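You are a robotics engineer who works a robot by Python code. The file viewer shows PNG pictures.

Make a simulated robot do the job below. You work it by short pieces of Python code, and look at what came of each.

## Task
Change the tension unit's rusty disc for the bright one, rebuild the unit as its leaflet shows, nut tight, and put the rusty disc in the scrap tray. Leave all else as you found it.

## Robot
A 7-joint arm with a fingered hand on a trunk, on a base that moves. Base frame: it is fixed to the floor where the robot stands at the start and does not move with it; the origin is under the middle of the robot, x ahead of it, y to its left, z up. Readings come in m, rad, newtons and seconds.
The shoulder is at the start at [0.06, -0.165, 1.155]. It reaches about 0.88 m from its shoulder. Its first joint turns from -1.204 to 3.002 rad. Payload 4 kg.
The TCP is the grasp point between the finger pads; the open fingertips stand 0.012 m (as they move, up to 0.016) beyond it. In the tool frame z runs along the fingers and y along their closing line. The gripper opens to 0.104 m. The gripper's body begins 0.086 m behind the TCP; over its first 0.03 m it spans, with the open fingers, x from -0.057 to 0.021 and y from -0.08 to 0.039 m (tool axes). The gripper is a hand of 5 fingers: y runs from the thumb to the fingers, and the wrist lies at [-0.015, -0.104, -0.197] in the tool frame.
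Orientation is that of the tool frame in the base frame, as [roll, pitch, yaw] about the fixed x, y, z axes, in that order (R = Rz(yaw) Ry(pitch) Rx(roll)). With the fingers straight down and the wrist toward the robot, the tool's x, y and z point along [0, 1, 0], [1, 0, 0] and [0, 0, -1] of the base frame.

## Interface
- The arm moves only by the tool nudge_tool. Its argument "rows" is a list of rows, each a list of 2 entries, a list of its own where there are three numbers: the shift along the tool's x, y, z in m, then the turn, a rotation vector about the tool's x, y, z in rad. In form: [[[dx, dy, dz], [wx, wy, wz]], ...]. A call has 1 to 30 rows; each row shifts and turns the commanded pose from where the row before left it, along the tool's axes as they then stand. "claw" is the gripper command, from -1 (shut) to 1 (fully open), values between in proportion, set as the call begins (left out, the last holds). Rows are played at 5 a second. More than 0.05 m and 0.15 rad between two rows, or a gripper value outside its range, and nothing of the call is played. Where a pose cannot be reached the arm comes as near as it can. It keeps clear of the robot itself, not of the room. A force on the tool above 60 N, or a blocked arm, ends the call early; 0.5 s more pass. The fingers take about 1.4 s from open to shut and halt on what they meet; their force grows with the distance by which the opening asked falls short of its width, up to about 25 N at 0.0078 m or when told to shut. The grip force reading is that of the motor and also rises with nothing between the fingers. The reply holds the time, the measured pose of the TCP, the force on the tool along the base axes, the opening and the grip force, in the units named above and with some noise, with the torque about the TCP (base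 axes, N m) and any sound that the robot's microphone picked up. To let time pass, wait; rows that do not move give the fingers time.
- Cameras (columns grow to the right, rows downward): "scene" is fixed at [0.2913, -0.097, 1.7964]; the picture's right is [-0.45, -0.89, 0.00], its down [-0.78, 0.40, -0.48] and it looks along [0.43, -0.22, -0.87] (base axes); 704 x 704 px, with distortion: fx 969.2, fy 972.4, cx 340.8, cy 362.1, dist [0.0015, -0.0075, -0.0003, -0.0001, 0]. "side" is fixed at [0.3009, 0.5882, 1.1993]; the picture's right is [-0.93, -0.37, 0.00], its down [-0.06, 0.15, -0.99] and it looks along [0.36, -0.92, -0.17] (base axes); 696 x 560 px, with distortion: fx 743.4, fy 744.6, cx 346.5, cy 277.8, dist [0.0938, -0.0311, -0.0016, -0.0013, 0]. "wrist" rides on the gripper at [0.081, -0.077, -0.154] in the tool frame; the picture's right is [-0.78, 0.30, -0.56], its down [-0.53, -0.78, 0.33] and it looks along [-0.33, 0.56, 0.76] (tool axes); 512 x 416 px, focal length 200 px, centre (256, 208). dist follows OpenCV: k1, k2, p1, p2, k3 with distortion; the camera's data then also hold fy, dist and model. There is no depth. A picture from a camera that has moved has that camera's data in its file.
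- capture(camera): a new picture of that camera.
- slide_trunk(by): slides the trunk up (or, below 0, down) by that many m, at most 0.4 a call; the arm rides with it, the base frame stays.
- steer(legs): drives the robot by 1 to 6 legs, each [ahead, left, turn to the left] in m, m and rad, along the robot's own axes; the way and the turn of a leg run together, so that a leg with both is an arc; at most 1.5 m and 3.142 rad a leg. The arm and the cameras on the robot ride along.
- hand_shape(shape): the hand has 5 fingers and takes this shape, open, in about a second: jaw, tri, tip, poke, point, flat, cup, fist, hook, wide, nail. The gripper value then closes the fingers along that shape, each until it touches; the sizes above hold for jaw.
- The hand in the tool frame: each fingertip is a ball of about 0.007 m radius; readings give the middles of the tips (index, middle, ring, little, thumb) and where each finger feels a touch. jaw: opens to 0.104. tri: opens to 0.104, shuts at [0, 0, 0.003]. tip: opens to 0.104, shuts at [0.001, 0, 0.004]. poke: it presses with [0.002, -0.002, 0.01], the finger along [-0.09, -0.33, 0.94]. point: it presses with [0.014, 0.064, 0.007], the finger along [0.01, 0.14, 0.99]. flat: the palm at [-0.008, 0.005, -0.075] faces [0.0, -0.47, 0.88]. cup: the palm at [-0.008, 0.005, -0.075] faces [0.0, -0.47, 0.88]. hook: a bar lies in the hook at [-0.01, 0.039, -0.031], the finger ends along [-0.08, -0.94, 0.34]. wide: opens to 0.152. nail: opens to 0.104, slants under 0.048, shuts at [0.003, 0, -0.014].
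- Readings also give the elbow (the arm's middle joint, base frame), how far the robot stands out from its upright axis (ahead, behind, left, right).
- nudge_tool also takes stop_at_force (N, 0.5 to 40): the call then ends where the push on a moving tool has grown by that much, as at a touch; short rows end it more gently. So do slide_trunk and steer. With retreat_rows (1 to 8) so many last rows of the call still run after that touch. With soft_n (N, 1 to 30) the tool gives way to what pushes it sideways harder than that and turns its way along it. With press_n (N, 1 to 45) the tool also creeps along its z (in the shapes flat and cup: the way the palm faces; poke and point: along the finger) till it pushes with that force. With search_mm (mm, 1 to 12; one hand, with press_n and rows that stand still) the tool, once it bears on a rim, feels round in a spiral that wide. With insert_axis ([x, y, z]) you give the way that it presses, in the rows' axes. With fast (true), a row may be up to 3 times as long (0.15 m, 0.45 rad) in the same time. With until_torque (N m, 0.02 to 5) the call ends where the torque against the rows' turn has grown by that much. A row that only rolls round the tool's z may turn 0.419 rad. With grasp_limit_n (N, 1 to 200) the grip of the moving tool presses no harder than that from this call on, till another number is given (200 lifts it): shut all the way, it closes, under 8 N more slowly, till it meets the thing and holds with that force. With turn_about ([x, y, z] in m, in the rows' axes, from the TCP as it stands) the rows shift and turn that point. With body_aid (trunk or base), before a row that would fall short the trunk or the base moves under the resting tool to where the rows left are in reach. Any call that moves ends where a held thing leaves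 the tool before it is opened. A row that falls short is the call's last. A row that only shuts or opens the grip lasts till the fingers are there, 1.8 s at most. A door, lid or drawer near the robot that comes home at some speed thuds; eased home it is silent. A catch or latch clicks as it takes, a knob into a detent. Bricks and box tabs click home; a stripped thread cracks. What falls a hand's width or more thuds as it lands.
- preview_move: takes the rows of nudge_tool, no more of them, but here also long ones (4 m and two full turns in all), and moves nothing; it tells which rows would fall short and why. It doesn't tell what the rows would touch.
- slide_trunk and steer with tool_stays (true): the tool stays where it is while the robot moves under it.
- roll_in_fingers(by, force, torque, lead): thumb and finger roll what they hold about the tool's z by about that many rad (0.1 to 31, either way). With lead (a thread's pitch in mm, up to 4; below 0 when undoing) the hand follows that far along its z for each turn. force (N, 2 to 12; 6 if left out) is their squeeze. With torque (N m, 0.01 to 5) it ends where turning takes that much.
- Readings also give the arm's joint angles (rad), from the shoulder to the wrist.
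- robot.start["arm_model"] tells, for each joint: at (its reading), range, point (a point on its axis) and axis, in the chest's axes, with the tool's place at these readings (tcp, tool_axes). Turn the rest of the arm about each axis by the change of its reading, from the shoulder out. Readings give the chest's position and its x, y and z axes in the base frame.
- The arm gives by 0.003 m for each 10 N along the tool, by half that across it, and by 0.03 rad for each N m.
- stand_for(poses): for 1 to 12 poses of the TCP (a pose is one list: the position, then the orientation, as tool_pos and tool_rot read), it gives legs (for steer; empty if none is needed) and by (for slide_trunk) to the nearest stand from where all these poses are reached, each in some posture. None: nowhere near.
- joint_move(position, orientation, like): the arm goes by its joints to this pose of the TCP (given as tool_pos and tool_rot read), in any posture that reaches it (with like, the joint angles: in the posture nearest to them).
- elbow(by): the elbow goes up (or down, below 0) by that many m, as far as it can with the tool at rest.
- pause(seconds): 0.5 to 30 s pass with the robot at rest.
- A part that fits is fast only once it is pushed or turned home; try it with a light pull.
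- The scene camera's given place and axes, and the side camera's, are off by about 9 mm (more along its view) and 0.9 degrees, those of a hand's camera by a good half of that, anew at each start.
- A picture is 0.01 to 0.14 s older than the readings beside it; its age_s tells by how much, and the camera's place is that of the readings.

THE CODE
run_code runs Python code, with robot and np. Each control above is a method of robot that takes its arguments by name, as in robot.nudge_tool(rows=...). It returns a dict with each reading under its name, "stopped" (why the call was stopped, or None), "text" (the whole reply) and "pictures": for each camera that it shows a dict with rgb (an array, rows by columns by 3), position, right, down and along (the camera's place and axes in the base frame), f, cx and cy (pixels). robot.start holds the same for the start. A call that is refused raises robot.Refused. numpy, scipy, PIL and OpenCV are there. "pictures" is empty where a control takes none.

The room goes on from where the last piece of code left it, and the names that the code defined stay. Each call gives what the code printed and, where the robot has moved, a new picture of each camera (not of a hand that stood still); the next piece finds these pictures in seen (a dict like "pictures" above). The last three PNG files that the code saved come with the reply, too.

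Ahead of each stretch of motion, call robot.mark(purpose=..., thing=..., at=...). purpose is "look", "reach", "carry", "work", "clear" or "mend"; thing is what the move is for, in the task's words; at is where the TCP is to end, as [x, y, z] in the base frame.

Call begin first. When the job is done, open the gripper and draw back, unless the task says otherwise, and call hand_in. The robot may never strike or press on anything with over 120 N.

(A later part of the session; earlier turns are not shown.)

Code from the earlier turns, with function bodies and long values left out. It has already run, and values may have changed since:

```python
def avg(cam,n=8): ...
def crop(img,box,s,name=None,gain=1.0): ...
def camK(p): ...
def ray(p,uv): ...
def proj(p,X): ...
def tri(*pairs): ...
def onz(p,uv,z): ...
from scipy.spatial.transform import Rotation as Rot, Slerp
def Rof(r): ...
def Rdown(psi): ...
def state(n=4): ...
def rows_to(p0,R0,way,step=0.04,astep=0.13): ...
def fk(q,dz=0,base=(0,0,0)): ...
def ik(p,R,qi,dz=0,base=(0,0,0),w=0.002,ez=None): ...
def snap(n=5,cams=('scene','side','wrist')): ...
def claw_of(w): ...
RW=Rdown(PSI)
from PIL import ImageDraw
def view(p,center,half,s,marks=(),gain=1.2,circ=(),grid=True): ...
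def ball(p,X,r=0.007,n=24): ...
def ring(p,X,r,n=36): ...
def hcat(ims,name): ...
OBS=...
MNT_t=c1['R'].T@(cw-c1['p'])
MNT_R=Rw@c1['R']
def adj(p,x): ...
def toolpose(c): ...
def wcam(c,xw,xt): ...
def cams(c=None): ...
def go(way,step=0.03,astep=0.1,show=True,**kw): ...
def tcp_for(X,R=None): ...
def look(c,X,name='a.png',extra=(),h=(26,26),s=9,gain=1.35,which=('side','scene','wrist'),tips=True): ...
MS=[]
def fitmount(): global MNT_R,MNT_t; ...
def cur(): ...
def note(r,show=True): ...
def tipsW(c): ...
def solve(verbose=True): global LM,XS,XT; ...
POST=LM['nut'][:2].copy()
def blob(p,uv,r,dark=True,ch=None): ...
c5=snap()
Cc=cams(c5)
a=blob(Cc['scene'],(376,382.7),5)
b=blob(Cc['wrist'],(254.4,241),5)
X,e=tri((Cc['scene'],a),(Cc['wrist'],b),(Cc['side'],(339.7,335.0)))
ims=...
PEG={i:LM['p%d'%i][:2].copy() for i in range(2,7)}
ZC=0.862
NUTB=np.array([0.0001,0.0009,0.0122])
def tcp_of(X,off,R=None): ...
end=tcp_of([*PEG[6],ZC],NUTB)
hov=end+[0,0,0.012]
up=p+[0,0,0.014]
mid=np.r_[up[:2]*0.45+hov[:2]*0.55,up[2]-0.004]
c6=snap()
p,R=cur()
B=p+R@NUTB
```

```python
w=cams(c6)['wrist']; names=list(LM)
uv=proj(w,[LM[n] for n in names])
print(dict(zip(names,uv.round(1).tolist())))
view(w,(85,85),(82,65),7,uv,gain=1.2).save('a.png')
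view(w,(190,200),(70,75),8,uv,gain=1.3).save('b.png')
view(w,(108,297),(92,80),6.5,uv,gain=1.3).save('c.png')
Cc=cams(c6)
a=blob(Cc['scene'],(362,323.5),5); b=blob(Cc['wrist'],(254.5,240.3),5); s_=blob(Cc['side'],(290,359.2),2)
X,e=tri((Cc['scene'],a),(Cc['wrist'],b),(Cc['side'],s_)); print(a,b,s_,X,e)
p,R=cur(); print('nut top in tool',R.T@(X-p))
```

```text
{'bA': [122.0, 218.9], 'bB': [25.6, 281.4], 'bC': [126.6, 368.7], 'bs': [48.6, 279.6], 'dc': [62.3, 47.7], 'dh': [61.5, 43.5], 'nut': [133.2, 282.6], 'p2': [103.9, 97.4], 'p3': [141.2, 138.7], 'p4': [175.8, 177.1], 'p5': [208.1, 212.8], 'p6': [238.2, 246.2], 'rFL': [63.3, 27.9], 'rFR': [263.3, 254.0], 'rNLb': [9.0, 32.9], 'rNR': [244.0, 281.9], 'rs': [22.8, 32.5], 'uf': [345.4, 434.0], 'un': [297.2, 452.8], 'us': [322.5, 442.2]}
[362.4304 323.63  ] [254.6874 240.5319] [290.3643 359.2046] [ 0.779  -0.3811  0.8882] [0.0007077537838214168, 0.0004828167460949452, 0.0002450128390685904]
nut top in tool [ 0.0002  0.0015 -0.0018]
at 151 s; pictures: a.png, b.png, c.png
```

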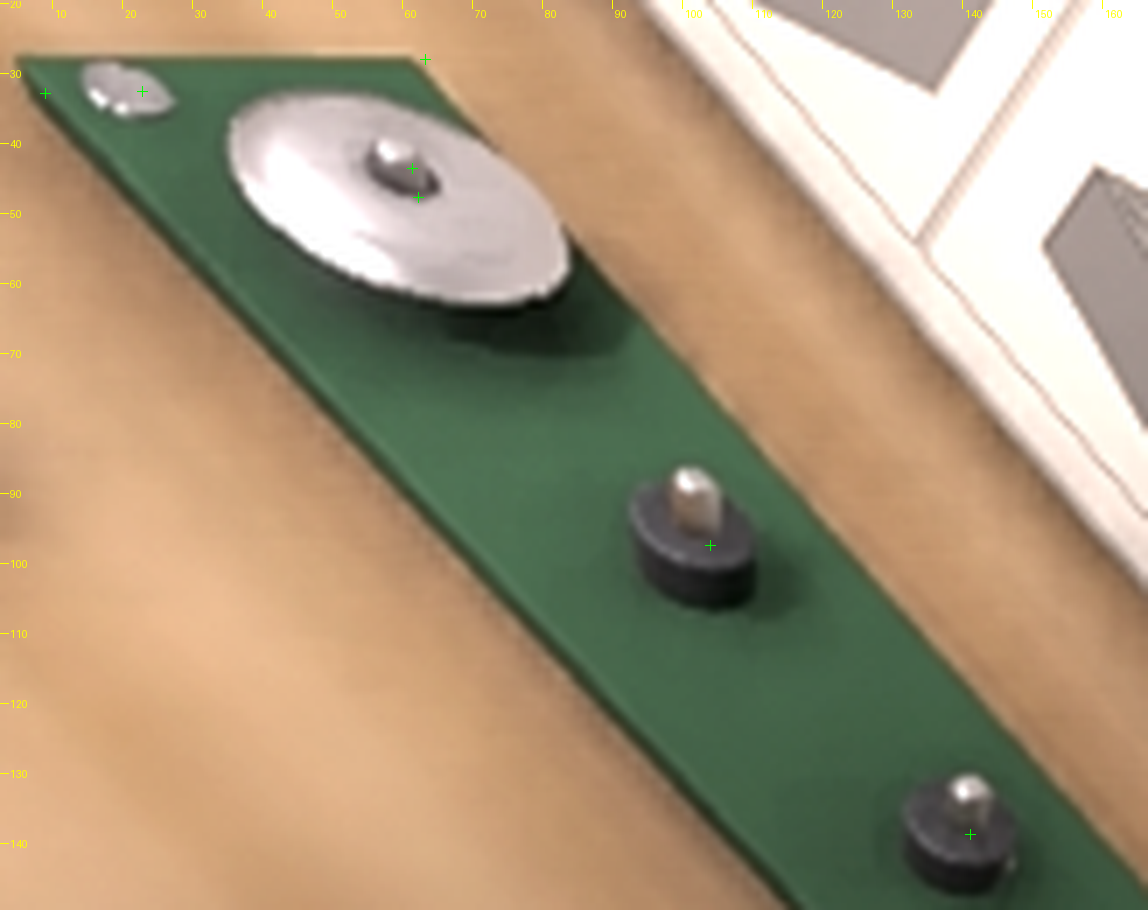

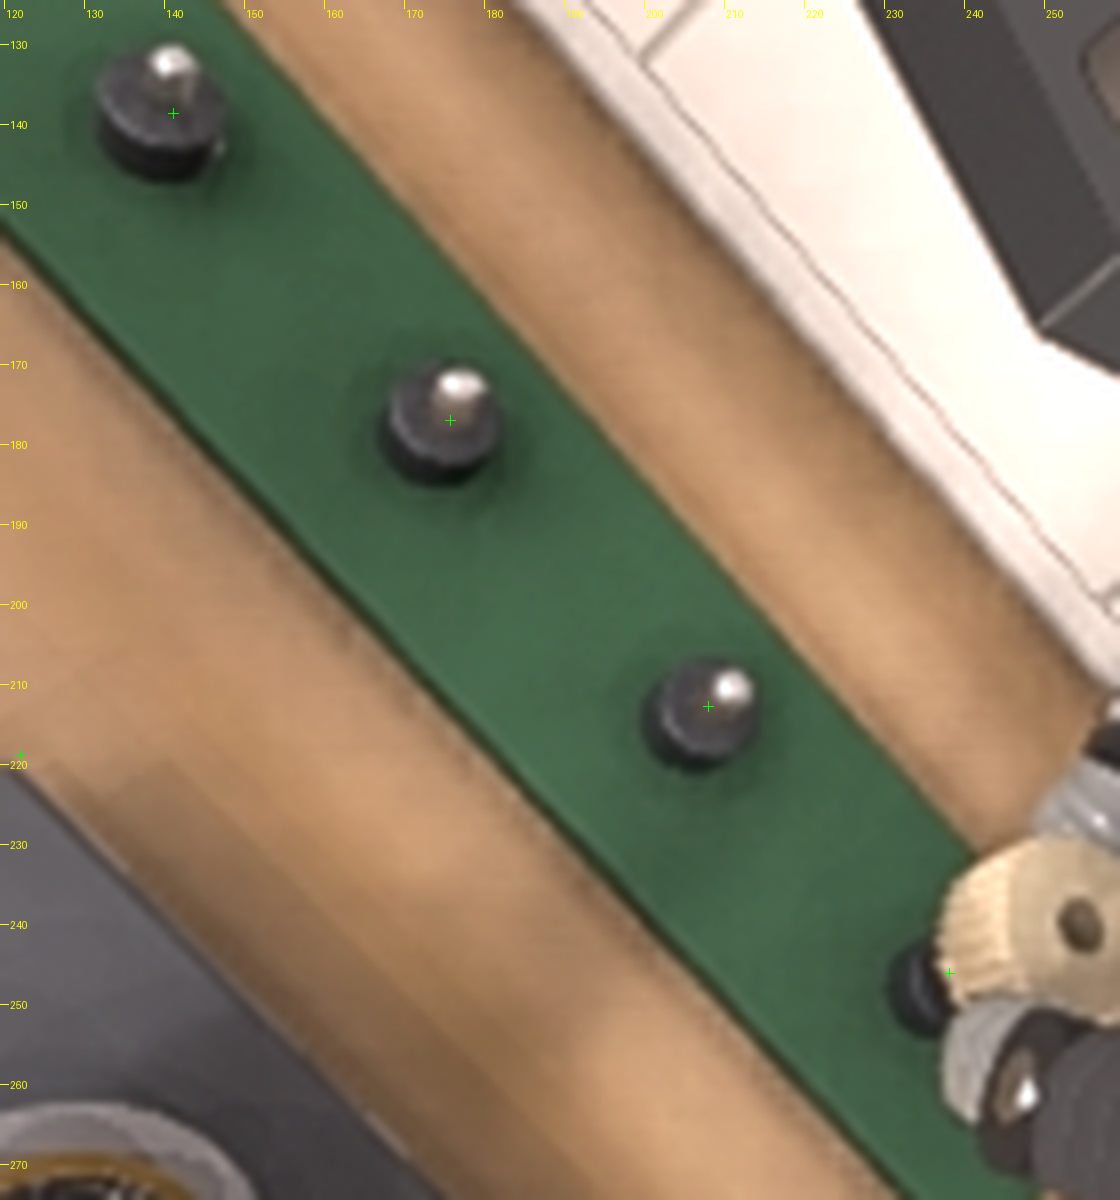

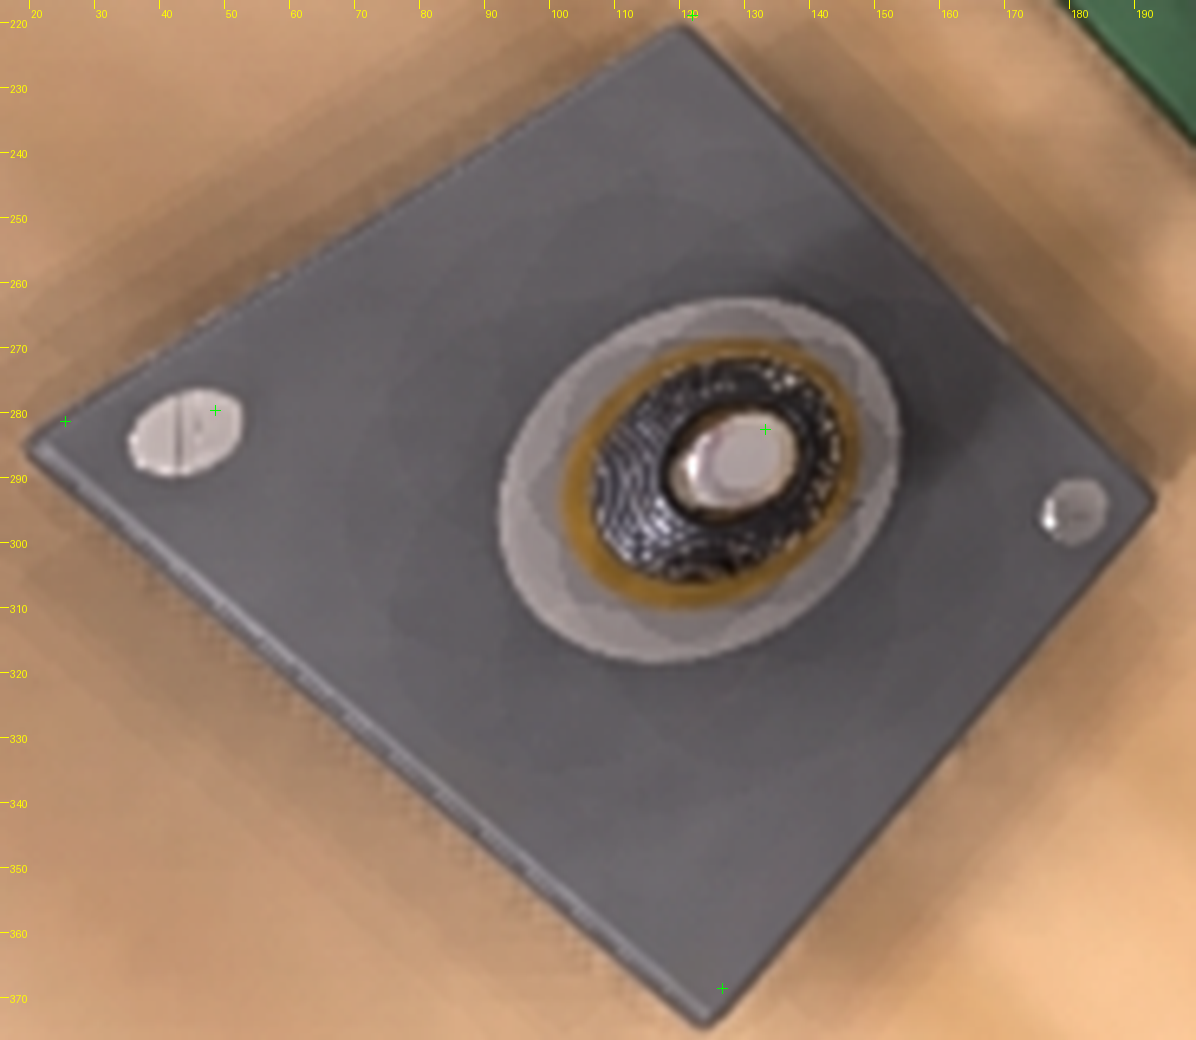

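```python
OBS[6]={'rFL':(61.5,27.6),'rs':(20.6,32.2),'dh':(60.1,43.5),'p2':(101.6,97.1),'p3':(139.6,139.0),'p4':(174.6,177.5),'p5':(207.3,213.9),'bs':(44.1,283.0),'bB':(22.0,286.0),'bC':(124.1,373.1),'bA':(120.1,220.8),'bs2':(181.0,295.1)}
OBS[2]['bs2']=(253.2,259.0)
OBS['scene']['bs2']=tuple(blob(c6['scene'],(387.5,385.2),5,dark=False)); print(OBS['scene']['bs2'])
print(fitmount())
for cw,Rw,p,R in MS: print(((Rw.T@MNT_R).T@(cw-p)-MNT_t).round(4),Rot.from_matrix(MNT_R.T@Rw@R).as_rotvec())
solve()
```

```text
(np.float64(387.3376518218624), np.float64(386.297975708502))
(array([ 0.0812, -0.0768, -0.1538]), array([0.0005, 0.0007, 0.0007]))
[ 0.0001  0.0004 -0.0001] [-0.0004 -0.0012  0.0012]
[-0.0001  0.0005  0.0003] [-0.0011  0.002  -0.0009]
[0.0007 0.0009 0.0005] [ 0.0011  0.0008 -0.0008]
[ 0.0003 -0.0012 -0.0006] [0.0009 0.001  0.0008]
[-0.0004  0.0001  0.0003] [ 0.0025 -0.0002  0.0011]
[ 0.      0.0009 -0.0018] [-0.0002 -0.0004 -0.0007]
[-0.0001 -0.0002  0.0005] [ 0.0017 -0.0002 -0.0005]
[ 0.0006 -0.001   0.0002] [-0.0004  0.0003 -0.    ]
[-0.0012 -0.0002  0.0006] [-0.004  -0.0021 -0.0001]
cost 83.37921004980922 167 {'scene': array([-0.0021, -0.0034,  0.0006, -0.0069, -0.0097,  0.0093]), 'side': array([ 0.0005,  0.0026, -0.0045,  0.0033,  0.0024, -0.0067]), 'wrist': array([ 0.0003,  0.0021,  0.0013,  0.0042, -0.0096, -0.0041])}
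  big wrist [ 0.1  0.8  0.3  0.8 -1.9 -0.8]
  big ('pose', 6) [ 9.3  2.2 -0.6 -0.2 -0.1 -0.3]
  big ('side', 'rs') [1.4 2.3]
  big (0, 'rs') [ 2.1 -2.6]
  big (2, 'bB') [-0.3  2.4]
  big (6, 'bB') [-0.5 -4. ]
  big (0, 'side', 0) [0.2 2.6]
bA [ 0.707  -0.3033  0.8674] [0.4  0.41 0.52]
bB [ 0.6499 -0.3104  0.8679] [0.42 0.48 0.53]
bC [ 0.6581 -0.3865  0.868 ] [0.4  0.5  0.52]
bs [ 0.6571 -0.3156  0.8691] [0.39 0.45 0.54]
bs2 [ 0.7084 -0.3752  0.8668] [0.55 0.53 1.47]
dc [ 0.752 -0.151  0.863] [0.56 0.52 0.61]
dh [ 0.7521 -0.151   0.8666] [0.55 0.52 0.56]
nut [ 0.6822 -0.3448  0.9326] [0.4  0.42 0.52]
p2 [ 0.7572 -0.1966  0.8585] [0.49 0.47 0.52]
p3 [ 0.7624 -0.2425  0.8585] [0.43 0.42 0.51]
p4 [ 0.7676 -0.2884  0.8585] [0.4  0.4  0.52]
p5 [ 0.7727 -0.3344  0.8585] [0.41 0.4  0.52]
p6 [ 0.7779 -0.3803  0.8585] [0.47 0.44 0.53]
rFL [ 0.7686 -0.1191  0.8535] [0.61 0.56 0.57]
rFR [ 0.8009 -0.408   0.8536] [0.61 0.59 0.58]
rNLb [ 0.7291 -0.1235  0.8496] [0.67 0.61 0.65]
rNR [ 0.7616 -0.4124  0.8536] [0.56 0.59 0.59]
rs [ 0.7365 -0.1285  0.8546] [0.59 0.57 0.59]
uf [ 0.7402 -0.5713  0.8787] [0.82 0.9  0.66]
un [ 0.7008 -0.525   0.8787] [0.67 0.8  0.66]
us [ 0.7203 -0.5477  0.8783] [0.77 0.92 0.79]
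at 151 s; pictures: none, as the robot has not moved
```

```python
src_sig=np.array([.0005]*3+[.001]*3)
del OBS[6]['bB']
solve(); print(XT)
POST=LM['nut'][:2].copy()
PEG={i:LM['p%d'%i][:2].copy() for i in range(2,7)}; PEG[1]=2*PEG[2]-PEG[3]
Cc=cams(c6); w=wcam(c6,XS['wrist'],XT[6])[0]
print('scene+side',tri((Cc['scene'],a),(Cc['side'],s_)),'all',tri((Cc['scene'],a),(Cc['side'],s_),(w,b)))
print('wrist on z',onz(w,b,0.8882),'scene on z',onz(Cc['scene'],a,0.8882),PEG[6])
```

```text
cost 53.25177293012945 165 {'scene': array([-0.002 , -0.0047,  0.0018, -0.0054, -0.0099,  0.0092]), 'side': array([ 0.    ,  0.0022, -0.0034,  0.0036,  0.0017, -0.0059]), 'wrist': array([ 0.0009,  0.0025,  0.0013,  0.0036, -0.008 , -0.0043])}
  big ('scene', 'bs2') [-0.4 -2.6]
  big ('side', 'rs') [1.6 2.4]
  big (0, 'rs') [ 1.8 -2.3]
  big (0, 'side', 0) [0.2 2.2]
bA [ 0.7067 -0.3035  0.8675] [0.57 0.51 0.63]
bB [ 0.6496 -0.3103  0.8681] [0.61 0.54 0.67]
bC [ 0.658  -0.3866  0.8681] [0.59 0.57 0.64]
bs [ 0.6568 -0.3159  0.8691] [0.57 0.53 0.61]
bs2 [ 0.7079 -0.3751  0.8679] [0.67 0.59 1.35]
dc [ 0.7516 -0.1513  0.8633] [0.76 0.66 0.73]
dh [ 0.7517 -0.1513  0.8668] [0.75 0.66 0.69]
nut [ 0.6819 -0.3451  0.9326] [0.54 0.5  0.59]
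p2 [ 0.7568 -0.1968  0.8587] [0.69 0.6  0.65]
p3 [ 0.7619 -0.2427  0.8587] [0.62 0.55 0.65]
p4 [ 0.7671 -0.2886  0.8587] [0.59 0.53 0.65]
p5 [ 0.7722 -0.3345  0.8587] [0.6  0.54 0.65]
p6 [ 0.7774 -0.3804  0.8587] [0.64 0.59 0.66]
rFL [ 0.7682 -0.1194  0.8537] [0.83 0.72 0.71]
rFR [ 0.8003 -0.4079  0.8538] [0.76 0.75 0.71]
rNLb [ 0.7288 -0.1239  0.8497] [0.85 0.75 0.76]
rNR [ 0.7611 -0.4123  0.8538] [0.71 0.72 0.72]
rs [ 0.736  -0.1287  0.8548] [0.8  0.71 0.72]
uf [ 0.7395 -0.5708  0.8792] [0.98 1.04 0.75]
un [ 0.7002 -0.5247  0.8792] [0.84 0.91 0.74]
us [ 0.7196 -0.5473  0.8788] [0.92 1.02 0.83]
{0: array([ 0.0002, -0.0004,  0.0001, -0.0003, -0.0002, -0.0008]), 1: array([-0.0005,  0.    ,  0.0001,  0.0002,  0.0005,  0.0004]), 2: array([-0.0005, -0.0002,  0.0002,  0.0001, -0.0003, -0.0003]), 6: array([ 0.0008,  0.0006, -0.0004, -0.    , -0.0002,  0.0003])}
scene+side (array([ 0.7783, -0.3808,  0.8886]), [0.00043403363657062435, 0.00043403363657066837]) all (array([ 0.7782, -0.3804,  0.8888]), [0.0003932302488383266, 0.0005878745670327098, 0.00038420132703816725])
wrist on z [ 0.7789 -0.3802  0.8882] scene on z [ 0.7789 -0.3808  0.8882] [ 0.7774 -0.3804]
at 151 s; pictures: none, as the robot has not moved
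```

```python
def steps(dl,show=True,**kw):
    p,R=cur()
    rows=[[(R.T@np.array(d,float)).tolist(),[0,0,0]] for d in dl]
    return note(robot.nudge_tool(rows=rows,**kw),show)
def lower(dxy,dz,first=0.001,fine=0.003,f=3,coarse=0.002,**kw):
    dl=[[dxy[0],dxy[1],-first]]
    rest=dz-first-fine
    if rest>0:
        n=int(np.ceil(rest/coarse)); dl+=[[0,0,-rest/n]]*n
    else: fine=dz-first
    n=int(np.ceil(fine/0.001-1e-9)); dl+=[[0,0,-fine/n]]*n
    dl+=[[0,0,0]]*2
    return steps(dl,stop_at_force=f,**kw)
r=lower([-0.001,0.0],0.0125)
c7=snap()
p,R=cur(); B=np.r_[PEG[6],ZC]
look(c7,B+[0,0,0.005],h=(22,24),s=11,extra=[(B,0.0108),(B+[0,0,0.014],0.0108)],tips=False)
```

```text
time_s: 153.1
tool_pos: [0.7776, -0.3806, 0.8749]
tool_rot: [3.137, 0.005, 2.008]
force: [-1.3, 0.1, 2.0]
torque: [-0.01, -0.01, 0.0]
opening: 0.0147
grasp_force: 24.6
fingertips: [[0.0013, 0.0151, 0.0041], [-0.0081, -0.002, -0.0577], [-0.0246, -0.0036, -0.066], [-0.0373, -0.0063, -0.0707], [0.0005, -0.0163, 0.0017]]
touch: [[0.0008, 0.0106, 0.0045], -, -, -, [0.0015, -0.0108, 0.0032]]
joint angles: [1.712, 0.686, -2.044, 1.538, -1.831, 0.614, -2.525]
joints allow a turn about the tool's z of: [2.618, -0.175]
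stopped in row 10: the force on the tool changed by as much as was asked; the commanded pose now lies on the row's line, as far along as the tool got
STOPPED: stopped in row 10: the force on the tool changed by as much as was asked; the commanded pose now lies on the row's line, as far along as the tool got
fine pose [ 0.7764 -0.3805  0.8756] tilt [-0.0035 -0.0022 -0.0022]
at 153 s; pictures: scene, wrist, side, a.png
```

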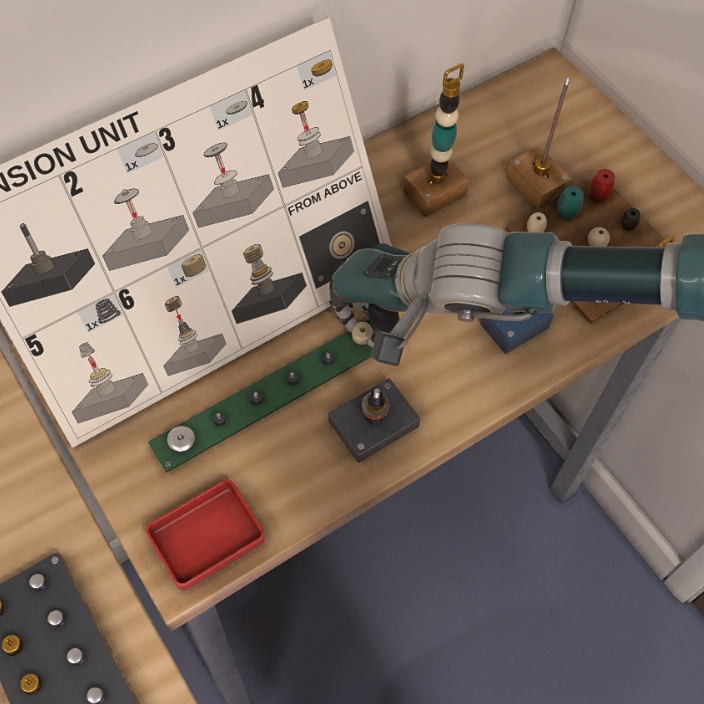

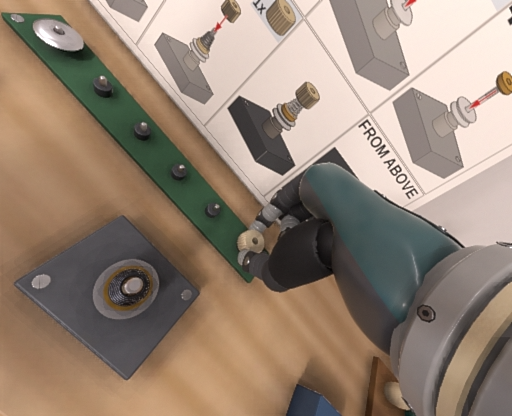

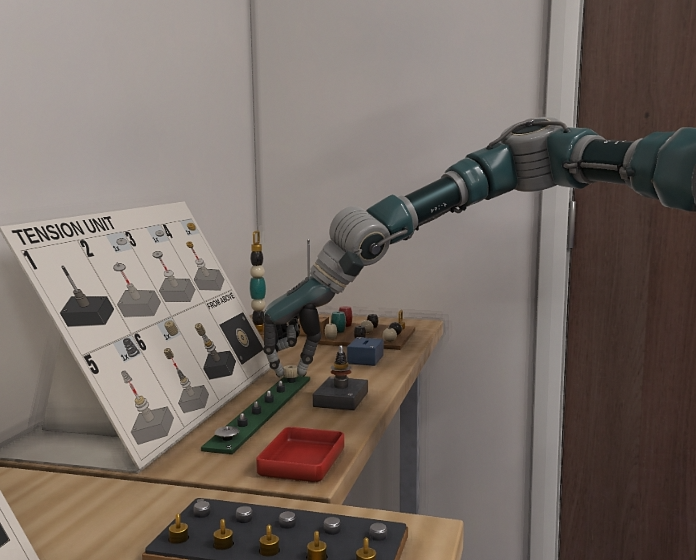

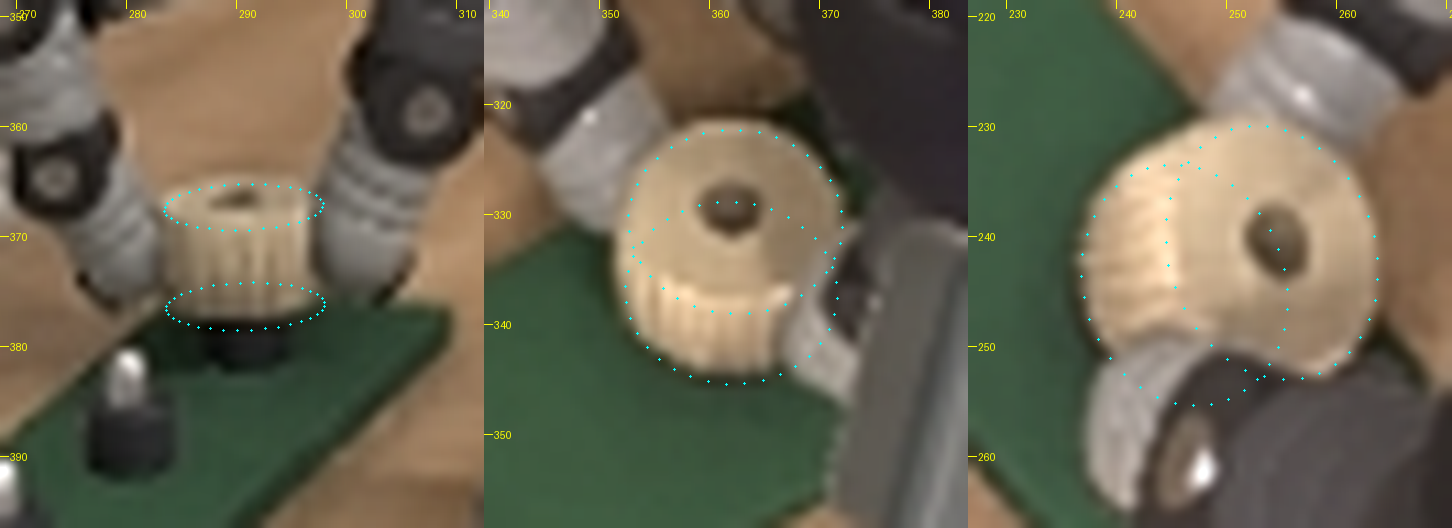

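```python
c7=snap(12); Cc=cams(c7)
p=Cc['side']
im1=view(p,proj(p,[*POST,0.905]),(16,26),22,gain=1.7)
d=ImageDraw.Draw(im1); cx,cy=np.round(proj(p,[*POST,0.905])).astype(int)
for z in np.arange(0.885,0.935,0.005):
    uv=proj(p,[*POST,z]); x=(uv[0]+0.5-cx+16)*22; y=(uv[1]+0.5-cy+26)*22
    d.line([x-6,y,x+6,y],fill=(0,255,0)); d.text((x+250,y-5),'%.3f'%z,fill=(0,255,0)); d.line([x+230,y,x+245,y],fill=(0,255,0))
p=Cc['scene']; im2=view(p,proj(p,[*POST,0.905]),(18,26),22,gain=1.5)
hcat([im1,im2],'a.png')
view(Cc['wrist'],(125,288),(40,38),13,gain=1.6).save('b.png')
view(Cc['wrist'],(390,90),(120,85),5,gain=1.0).save('c.png')
```

```text
at 153 s; pictures: a.png, b.png, c.png
```

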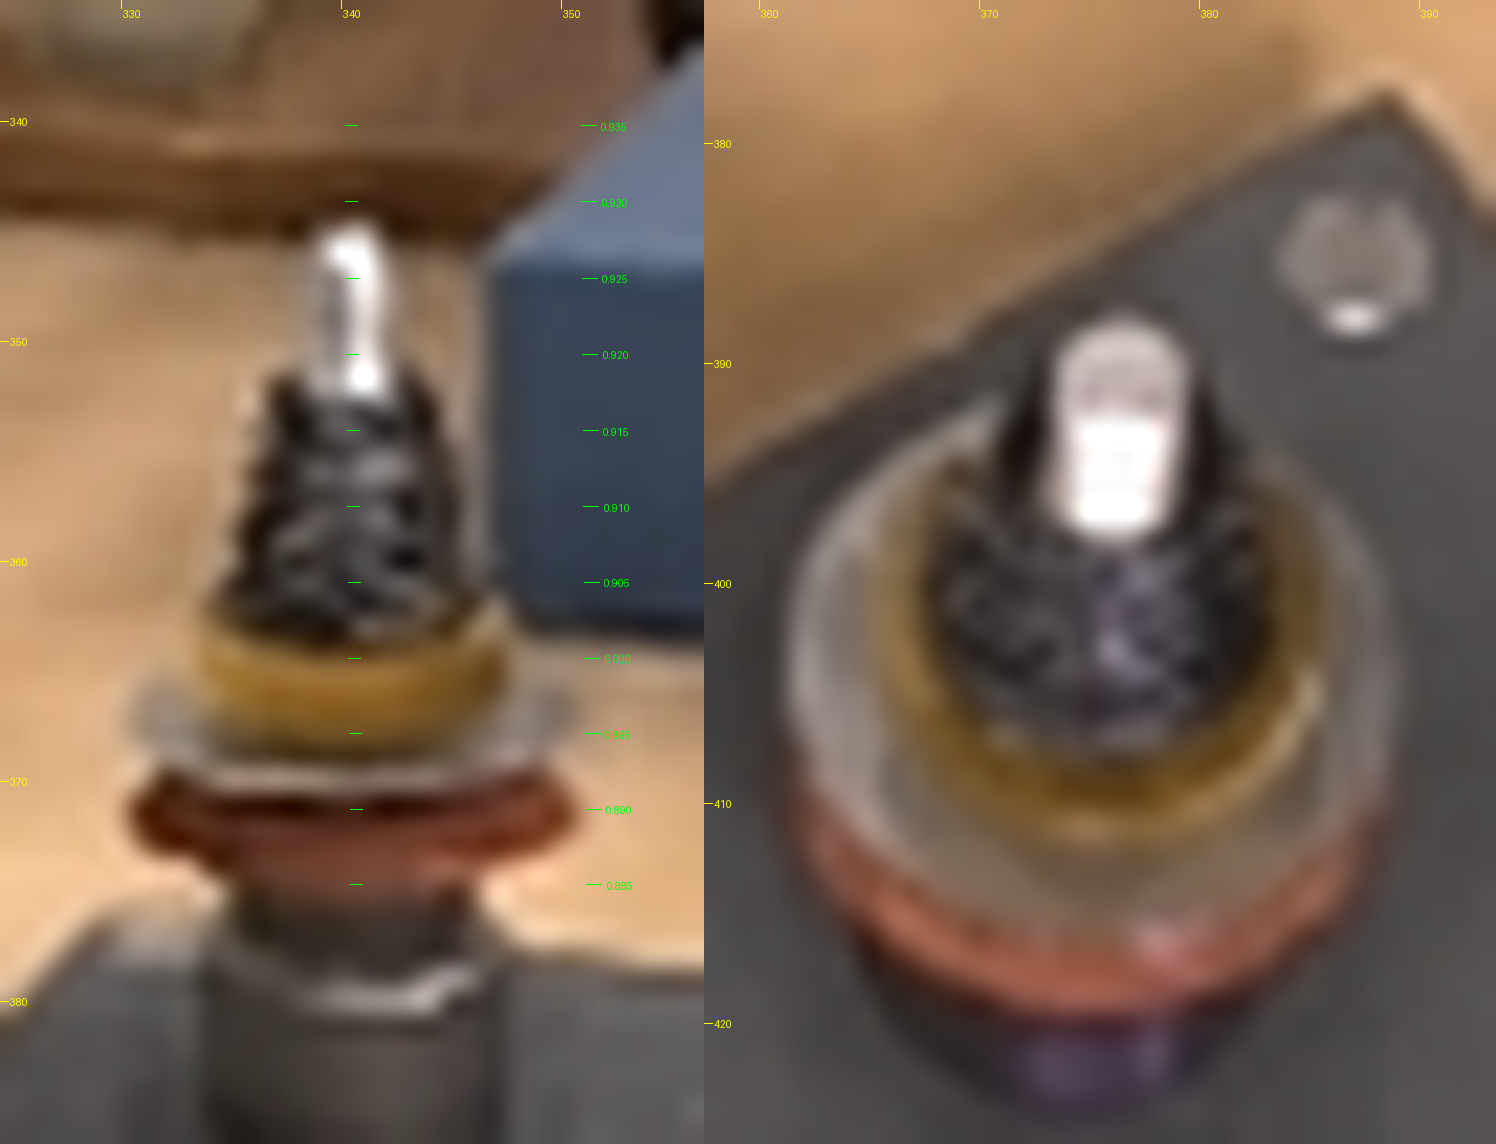

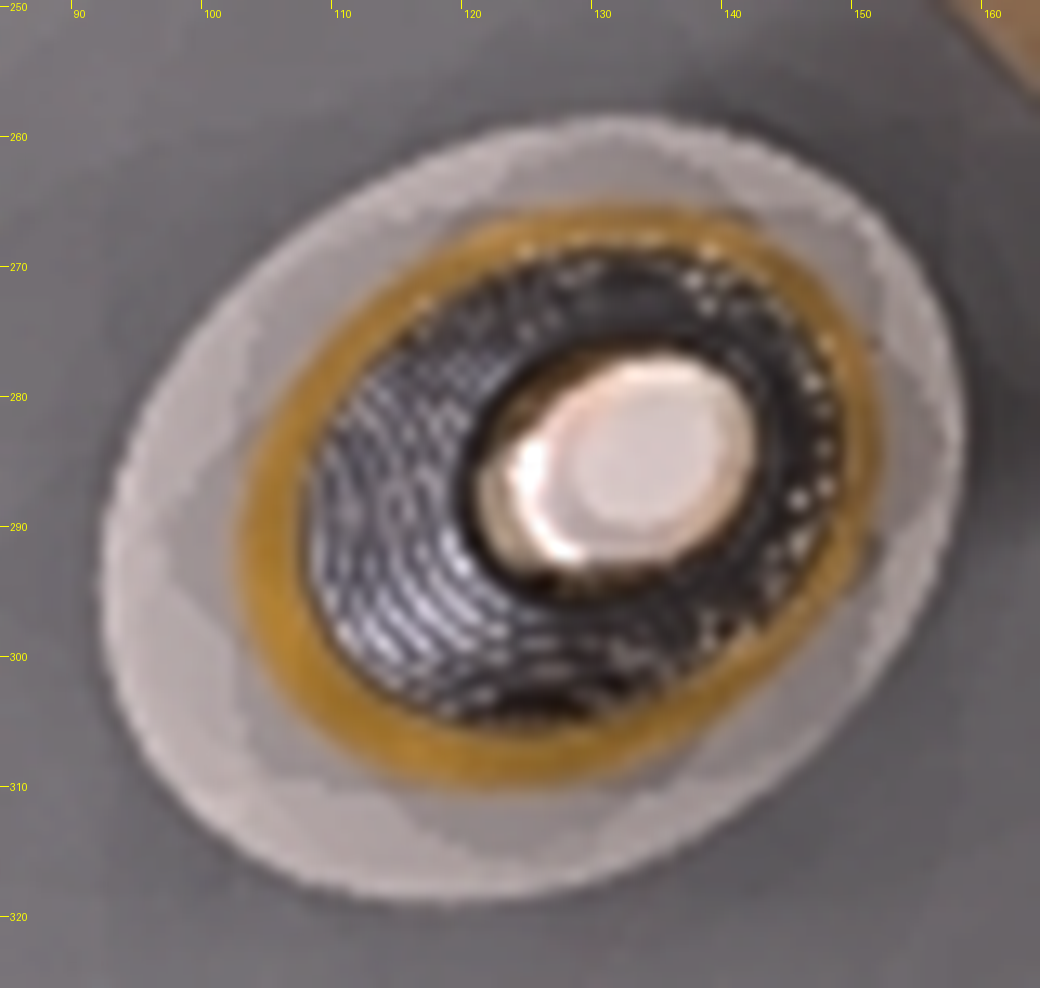

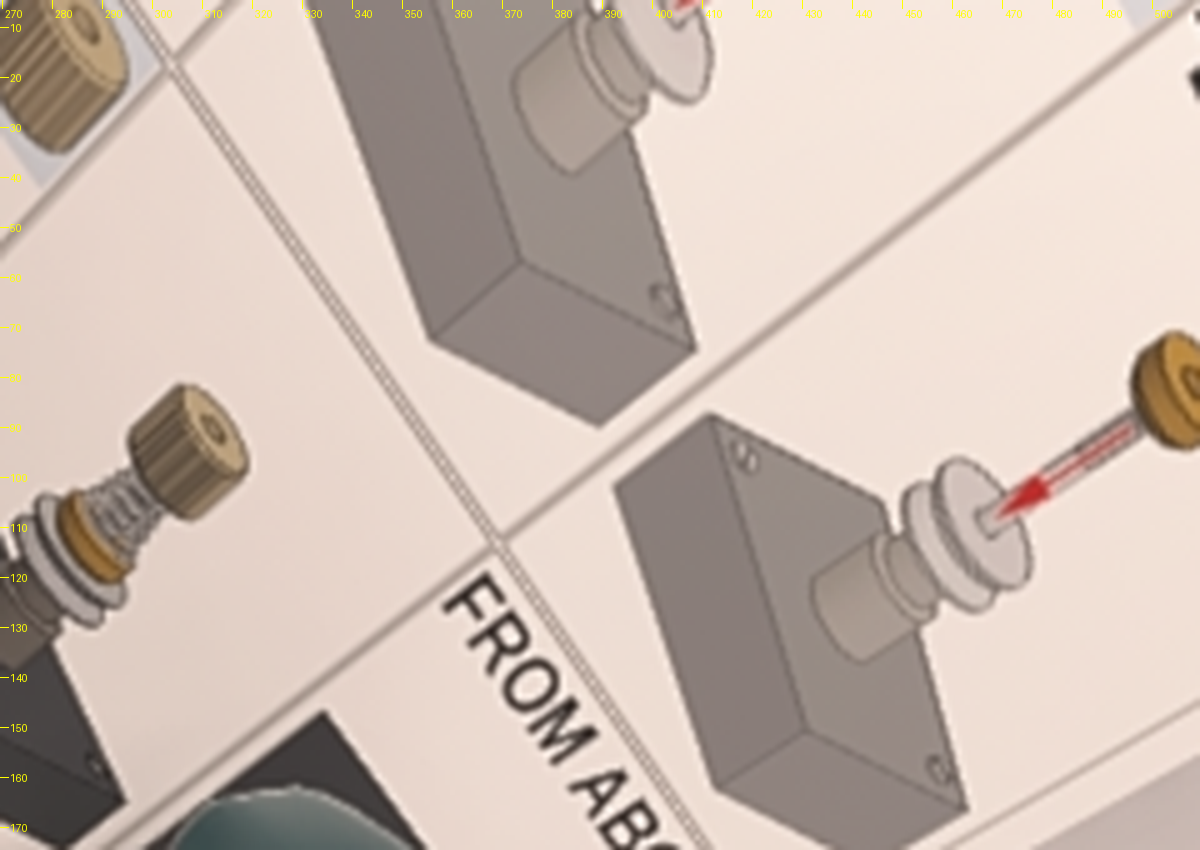

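```python
robot.mark(purpose='clear',thing='the nut',at=(cur()[0]+[0,0,0.02]).tolist())
r=steps([[0,0,0]],claw=claw_of(0.033),show=False)
print(r['opening'],r['force'])
GOFF=np.array([0.0004,-0.0004,0.0035])
g=tcp_for([*POST,0.9115])
p,R=cur()
robot.mark(purpose='reach',thing="the spring",at=g.tolist())
top=0.948
r=go([p+[0,0,0.02],np.r_[p[:2]*0.75+g[:2]*0.25,0.93],np.r_[p[:2]*0.3+g[:2]*0.7,top],np.r_[g[:2],top-0.003],g+[0,0,0.012],g],step=0.018)
c8=snap()
look(c8,[*POST,0.912],h=(26,26),s=9.5,extra=[([*POST,0.928],0.002)])
```

```text
0.0336 [-0.4, -0.5, -0.4]
time_s: 157.7
tool_pos: [0.6831, -0.3459, 0.9132]
tool_rot: [3.139, 0.005, 2.008]
force: [-0.9, -0.4, 0.1]
torque: [0.02, -0.01, -0.02]
opening: 0.0336
grasp_force: 0.0
fingertips: [[0.0004, 0.024, 0.0043], [-0.0089, -0.0041, -0.0468], [-0.0249, -0.0074, -0.0551], [-0.0362, -0.0073, -0.0621], [0.0006, -0.0244, 0.0027]]
joint angles: [1.813, 0.785, -2.028, 1.944, -2.072, 0.796, -2.164]
joints allow a turn about the tool's z of: [5.76, -0.349]
fine pose [ 0.6832 -0.3458  0.9136] tilt [-0.001  -0.004  -0.0021]
at 158 s; pictures: scene, wrist, side, a.png
```

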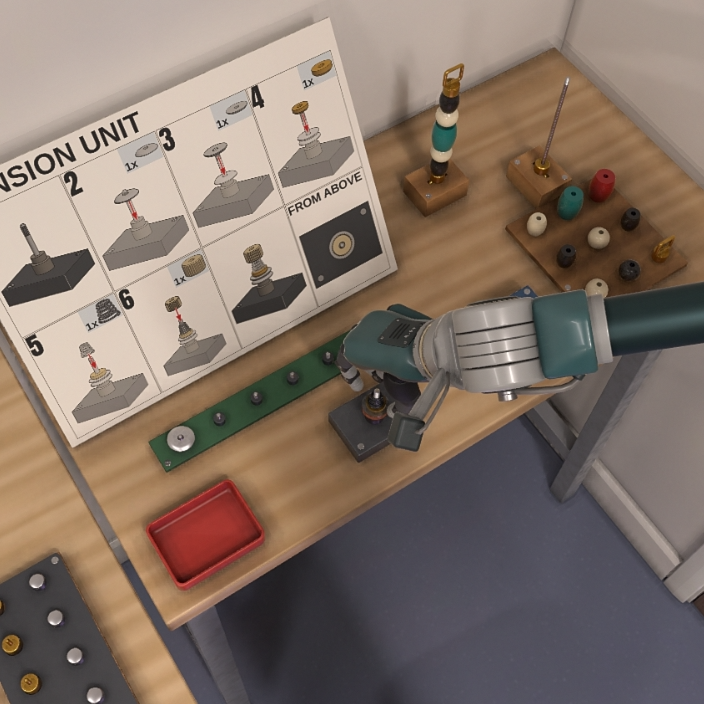

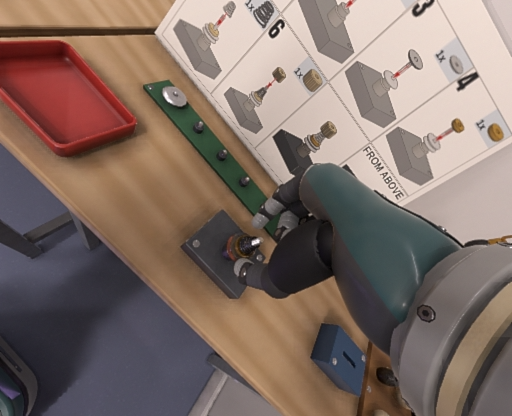

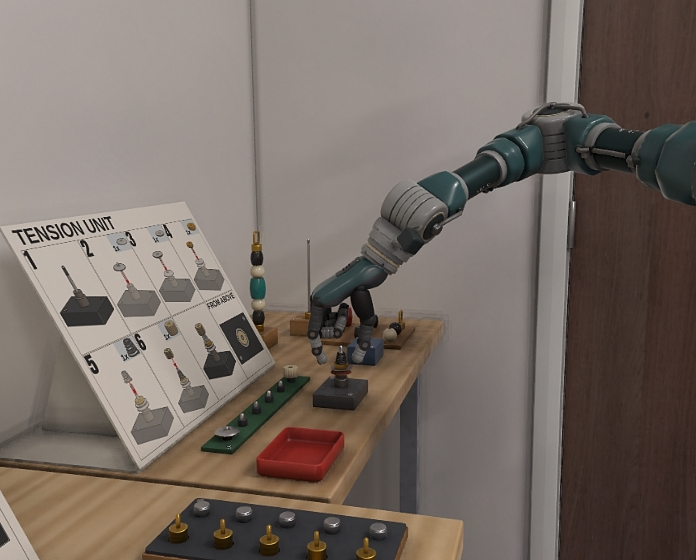

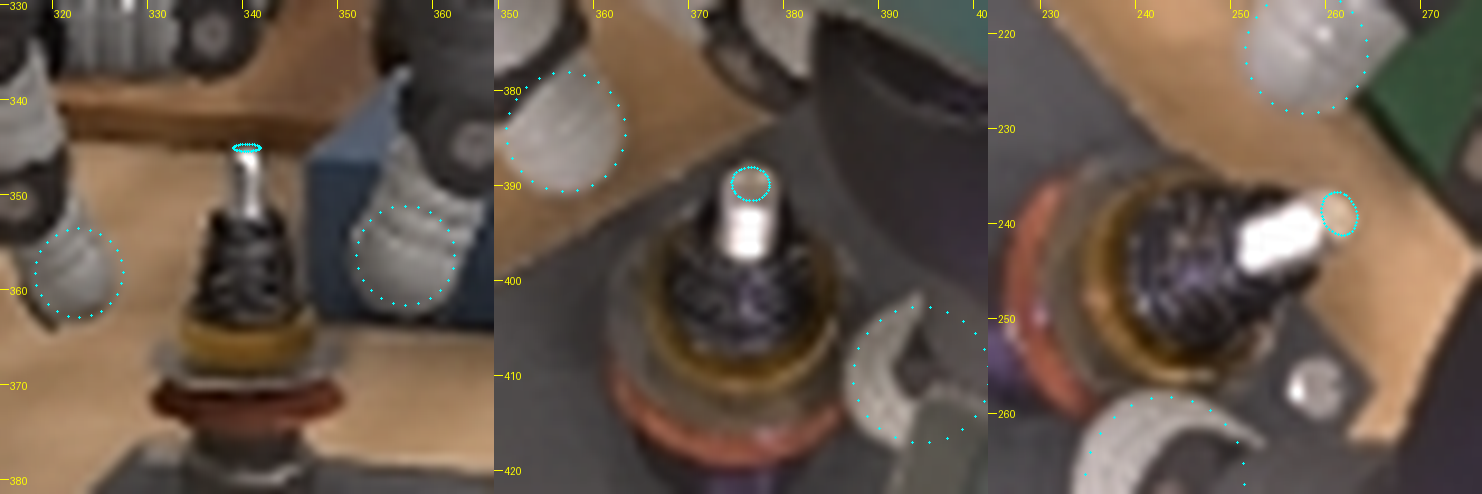

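```python
r=steps([[0,0,0]],claw=-1,grasp_limit_n=6)
c9=snap()
look(c9,[*POST,0.912],h=(26,26),s=9.5,extra=[([*POST,0.928],0.002)])
```

```text
time_s: 159.0
tool_pos: [0.6834, -0.3463, 0.9145]
tool_rot: [3.137, 0.005, 2.008]
force: [0.5, 0.2, 0.1]
mean force: [0.32, 0.2, -0.12]
torque: [0.03, 0.01, 0.03]
opening: 0.0114
grasp_force: 6.0
fingertips: [[0.0013, 0.0104, 0.0039], [-0.0082, -0.0042, -0.0494], [-0.0256, -0.0068, -0.0567], [-0.0361, -0.008, -0.0633], [-0.0001, -0.0161, 0.0033]]
touch: [[-0.0007, 0.0051, 0.0053], -, -, -, [0.0015, -0.0111, 0.004]]
joint angles: [1.815, 0.787, -2.028, 1.944, -2.072, 0.796, -2.166]
joints allow a turn about the tool's z of: [5.76, -0.349]
fine pose [ 0.6835 -0.3456  0.9142] tilt [-0.002  -0.004  -0.0025]
at 159 s; pictures: scene, wrist, side, a.png
```

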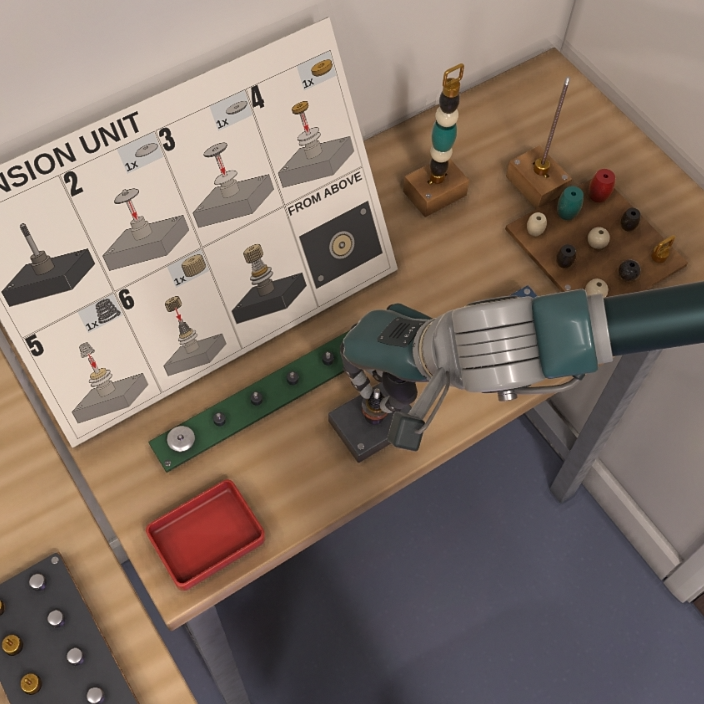

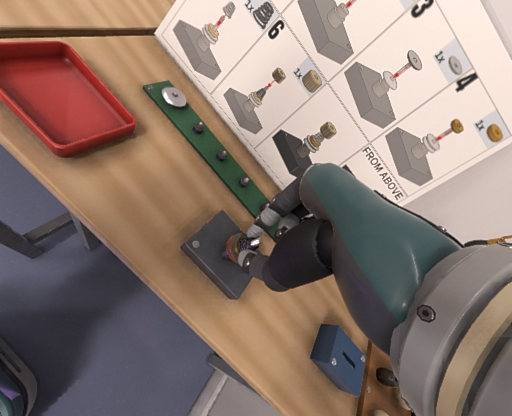

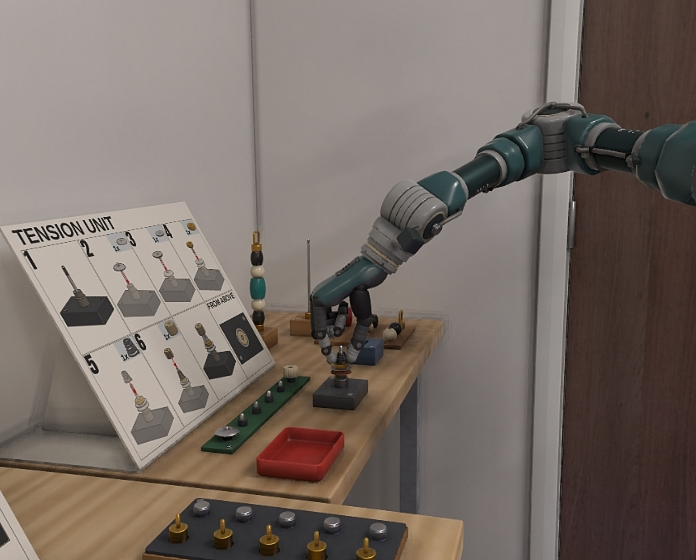

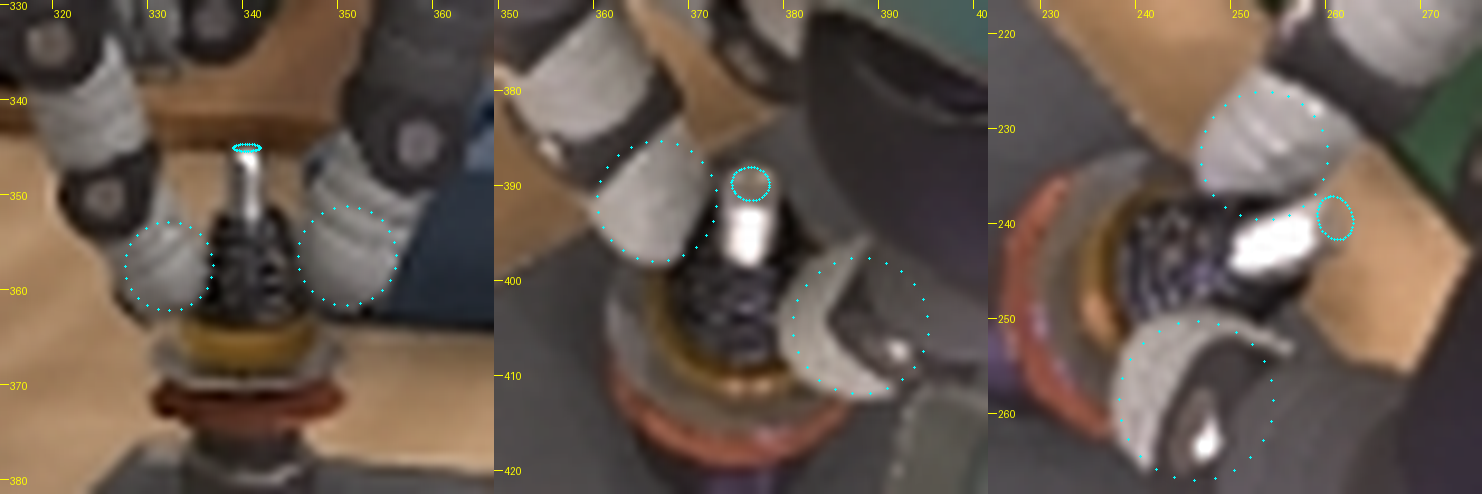

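```python
ZC=0.8625; ZPOST=0.928
def held_off(X):
    p,R=cur(); return R.T@(np.array(X)-p)
def rows_multi(p,R,segs):
    rows=[]
    for tgt,step in segs:
        rows+=rows_to(p,R,[(tgt,RW)],step); p=np.array(tgt); R=RW
    return rows
def run(segs,show=True,**kw):
    p,R=cur(); return note(robot.nudge_tool(rows=rows_multi(p,R,segs),**kw),show)
def post_to_peg(off,i,hover=0.012):
    p,R=cur(); end=tcp_of([*PEG[i],ZC],off); hov=end+[0,0,hover]
    up=np.r_[p[:2],ZPOST+0.009+off[2]]
    dirn=(hov-up)[:2]; L=np.linalg.norm(dirn); dirn/=L
    mid=np.r_[up[:2]+dirn*0.05,up[2]+0.001]
    pre=np.r_[hov[:2]-dirn*0.005,hov[2]+0.018]
    return [(up,0.007),(mid,0.02),(pre,0.022),(hov,0.01)],end
SPR=held_off([*POST,0.902]); print(SPR); GP={'spring':cur()[0]}
segs,end=post_to_peg(SPR,5)
robot.mark(purpose='carry',thing="the spring, to a peg of the rack",at=end.tolist())
r=run(segs)
c10=snap(8)
p,R=cur(); B=p+R@SPR; print('bottom',B,'peg',PEG[5])
look(c10,B+[0,0,0.003],h=(19,22),s=13,extra=[(B,0.0083),(B+[0,0,0.016],0.0052),(np.r_[PEG[5],ZC],0.006)],tips=False,gain=1.7)
```

```text
[ 0.0012 -0.0012  0.0122]
time_s: 162.2
tool_pos: [0.7728, -0.3366, 0.8871]
tool_rot: [-3.14, -0.007, 2.009]
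force: [0.1, 0.5, 0.3]
torque: [-0.02, 0.03, 0.02]
opening: 0.0115
grasp_force: 6.3
fingertips: [[0.0019, 0.0099, 0.0038], [-0.0086, -0.0017, -0.0583], [-0.025, -0.0039, -0.0654], [-0.0374, -0.0056, -0.0698], [0.0012, -0.0167, 0.0023]]
touch: [[0.0016, 0.0057, 0.0053], -, -, -, [0.0018, -0.01, 0.0039]]
joint angles: [1.698, 0.613, -1.986, 1.55, -1.887, 0.684, -2.423]
joints allow a turn about the tool's z of: [2.443, -0.175]
fine pose [ 0.7733 -0.3362  0.8869] tilt [ 0.003   0.0042 -0.0029]
bottom [ 0.7716 -0.3356  0.8748] peg [ 0.7722 -0.3345]
at 162 s; pictures: scene, wrist, side, a.png
```

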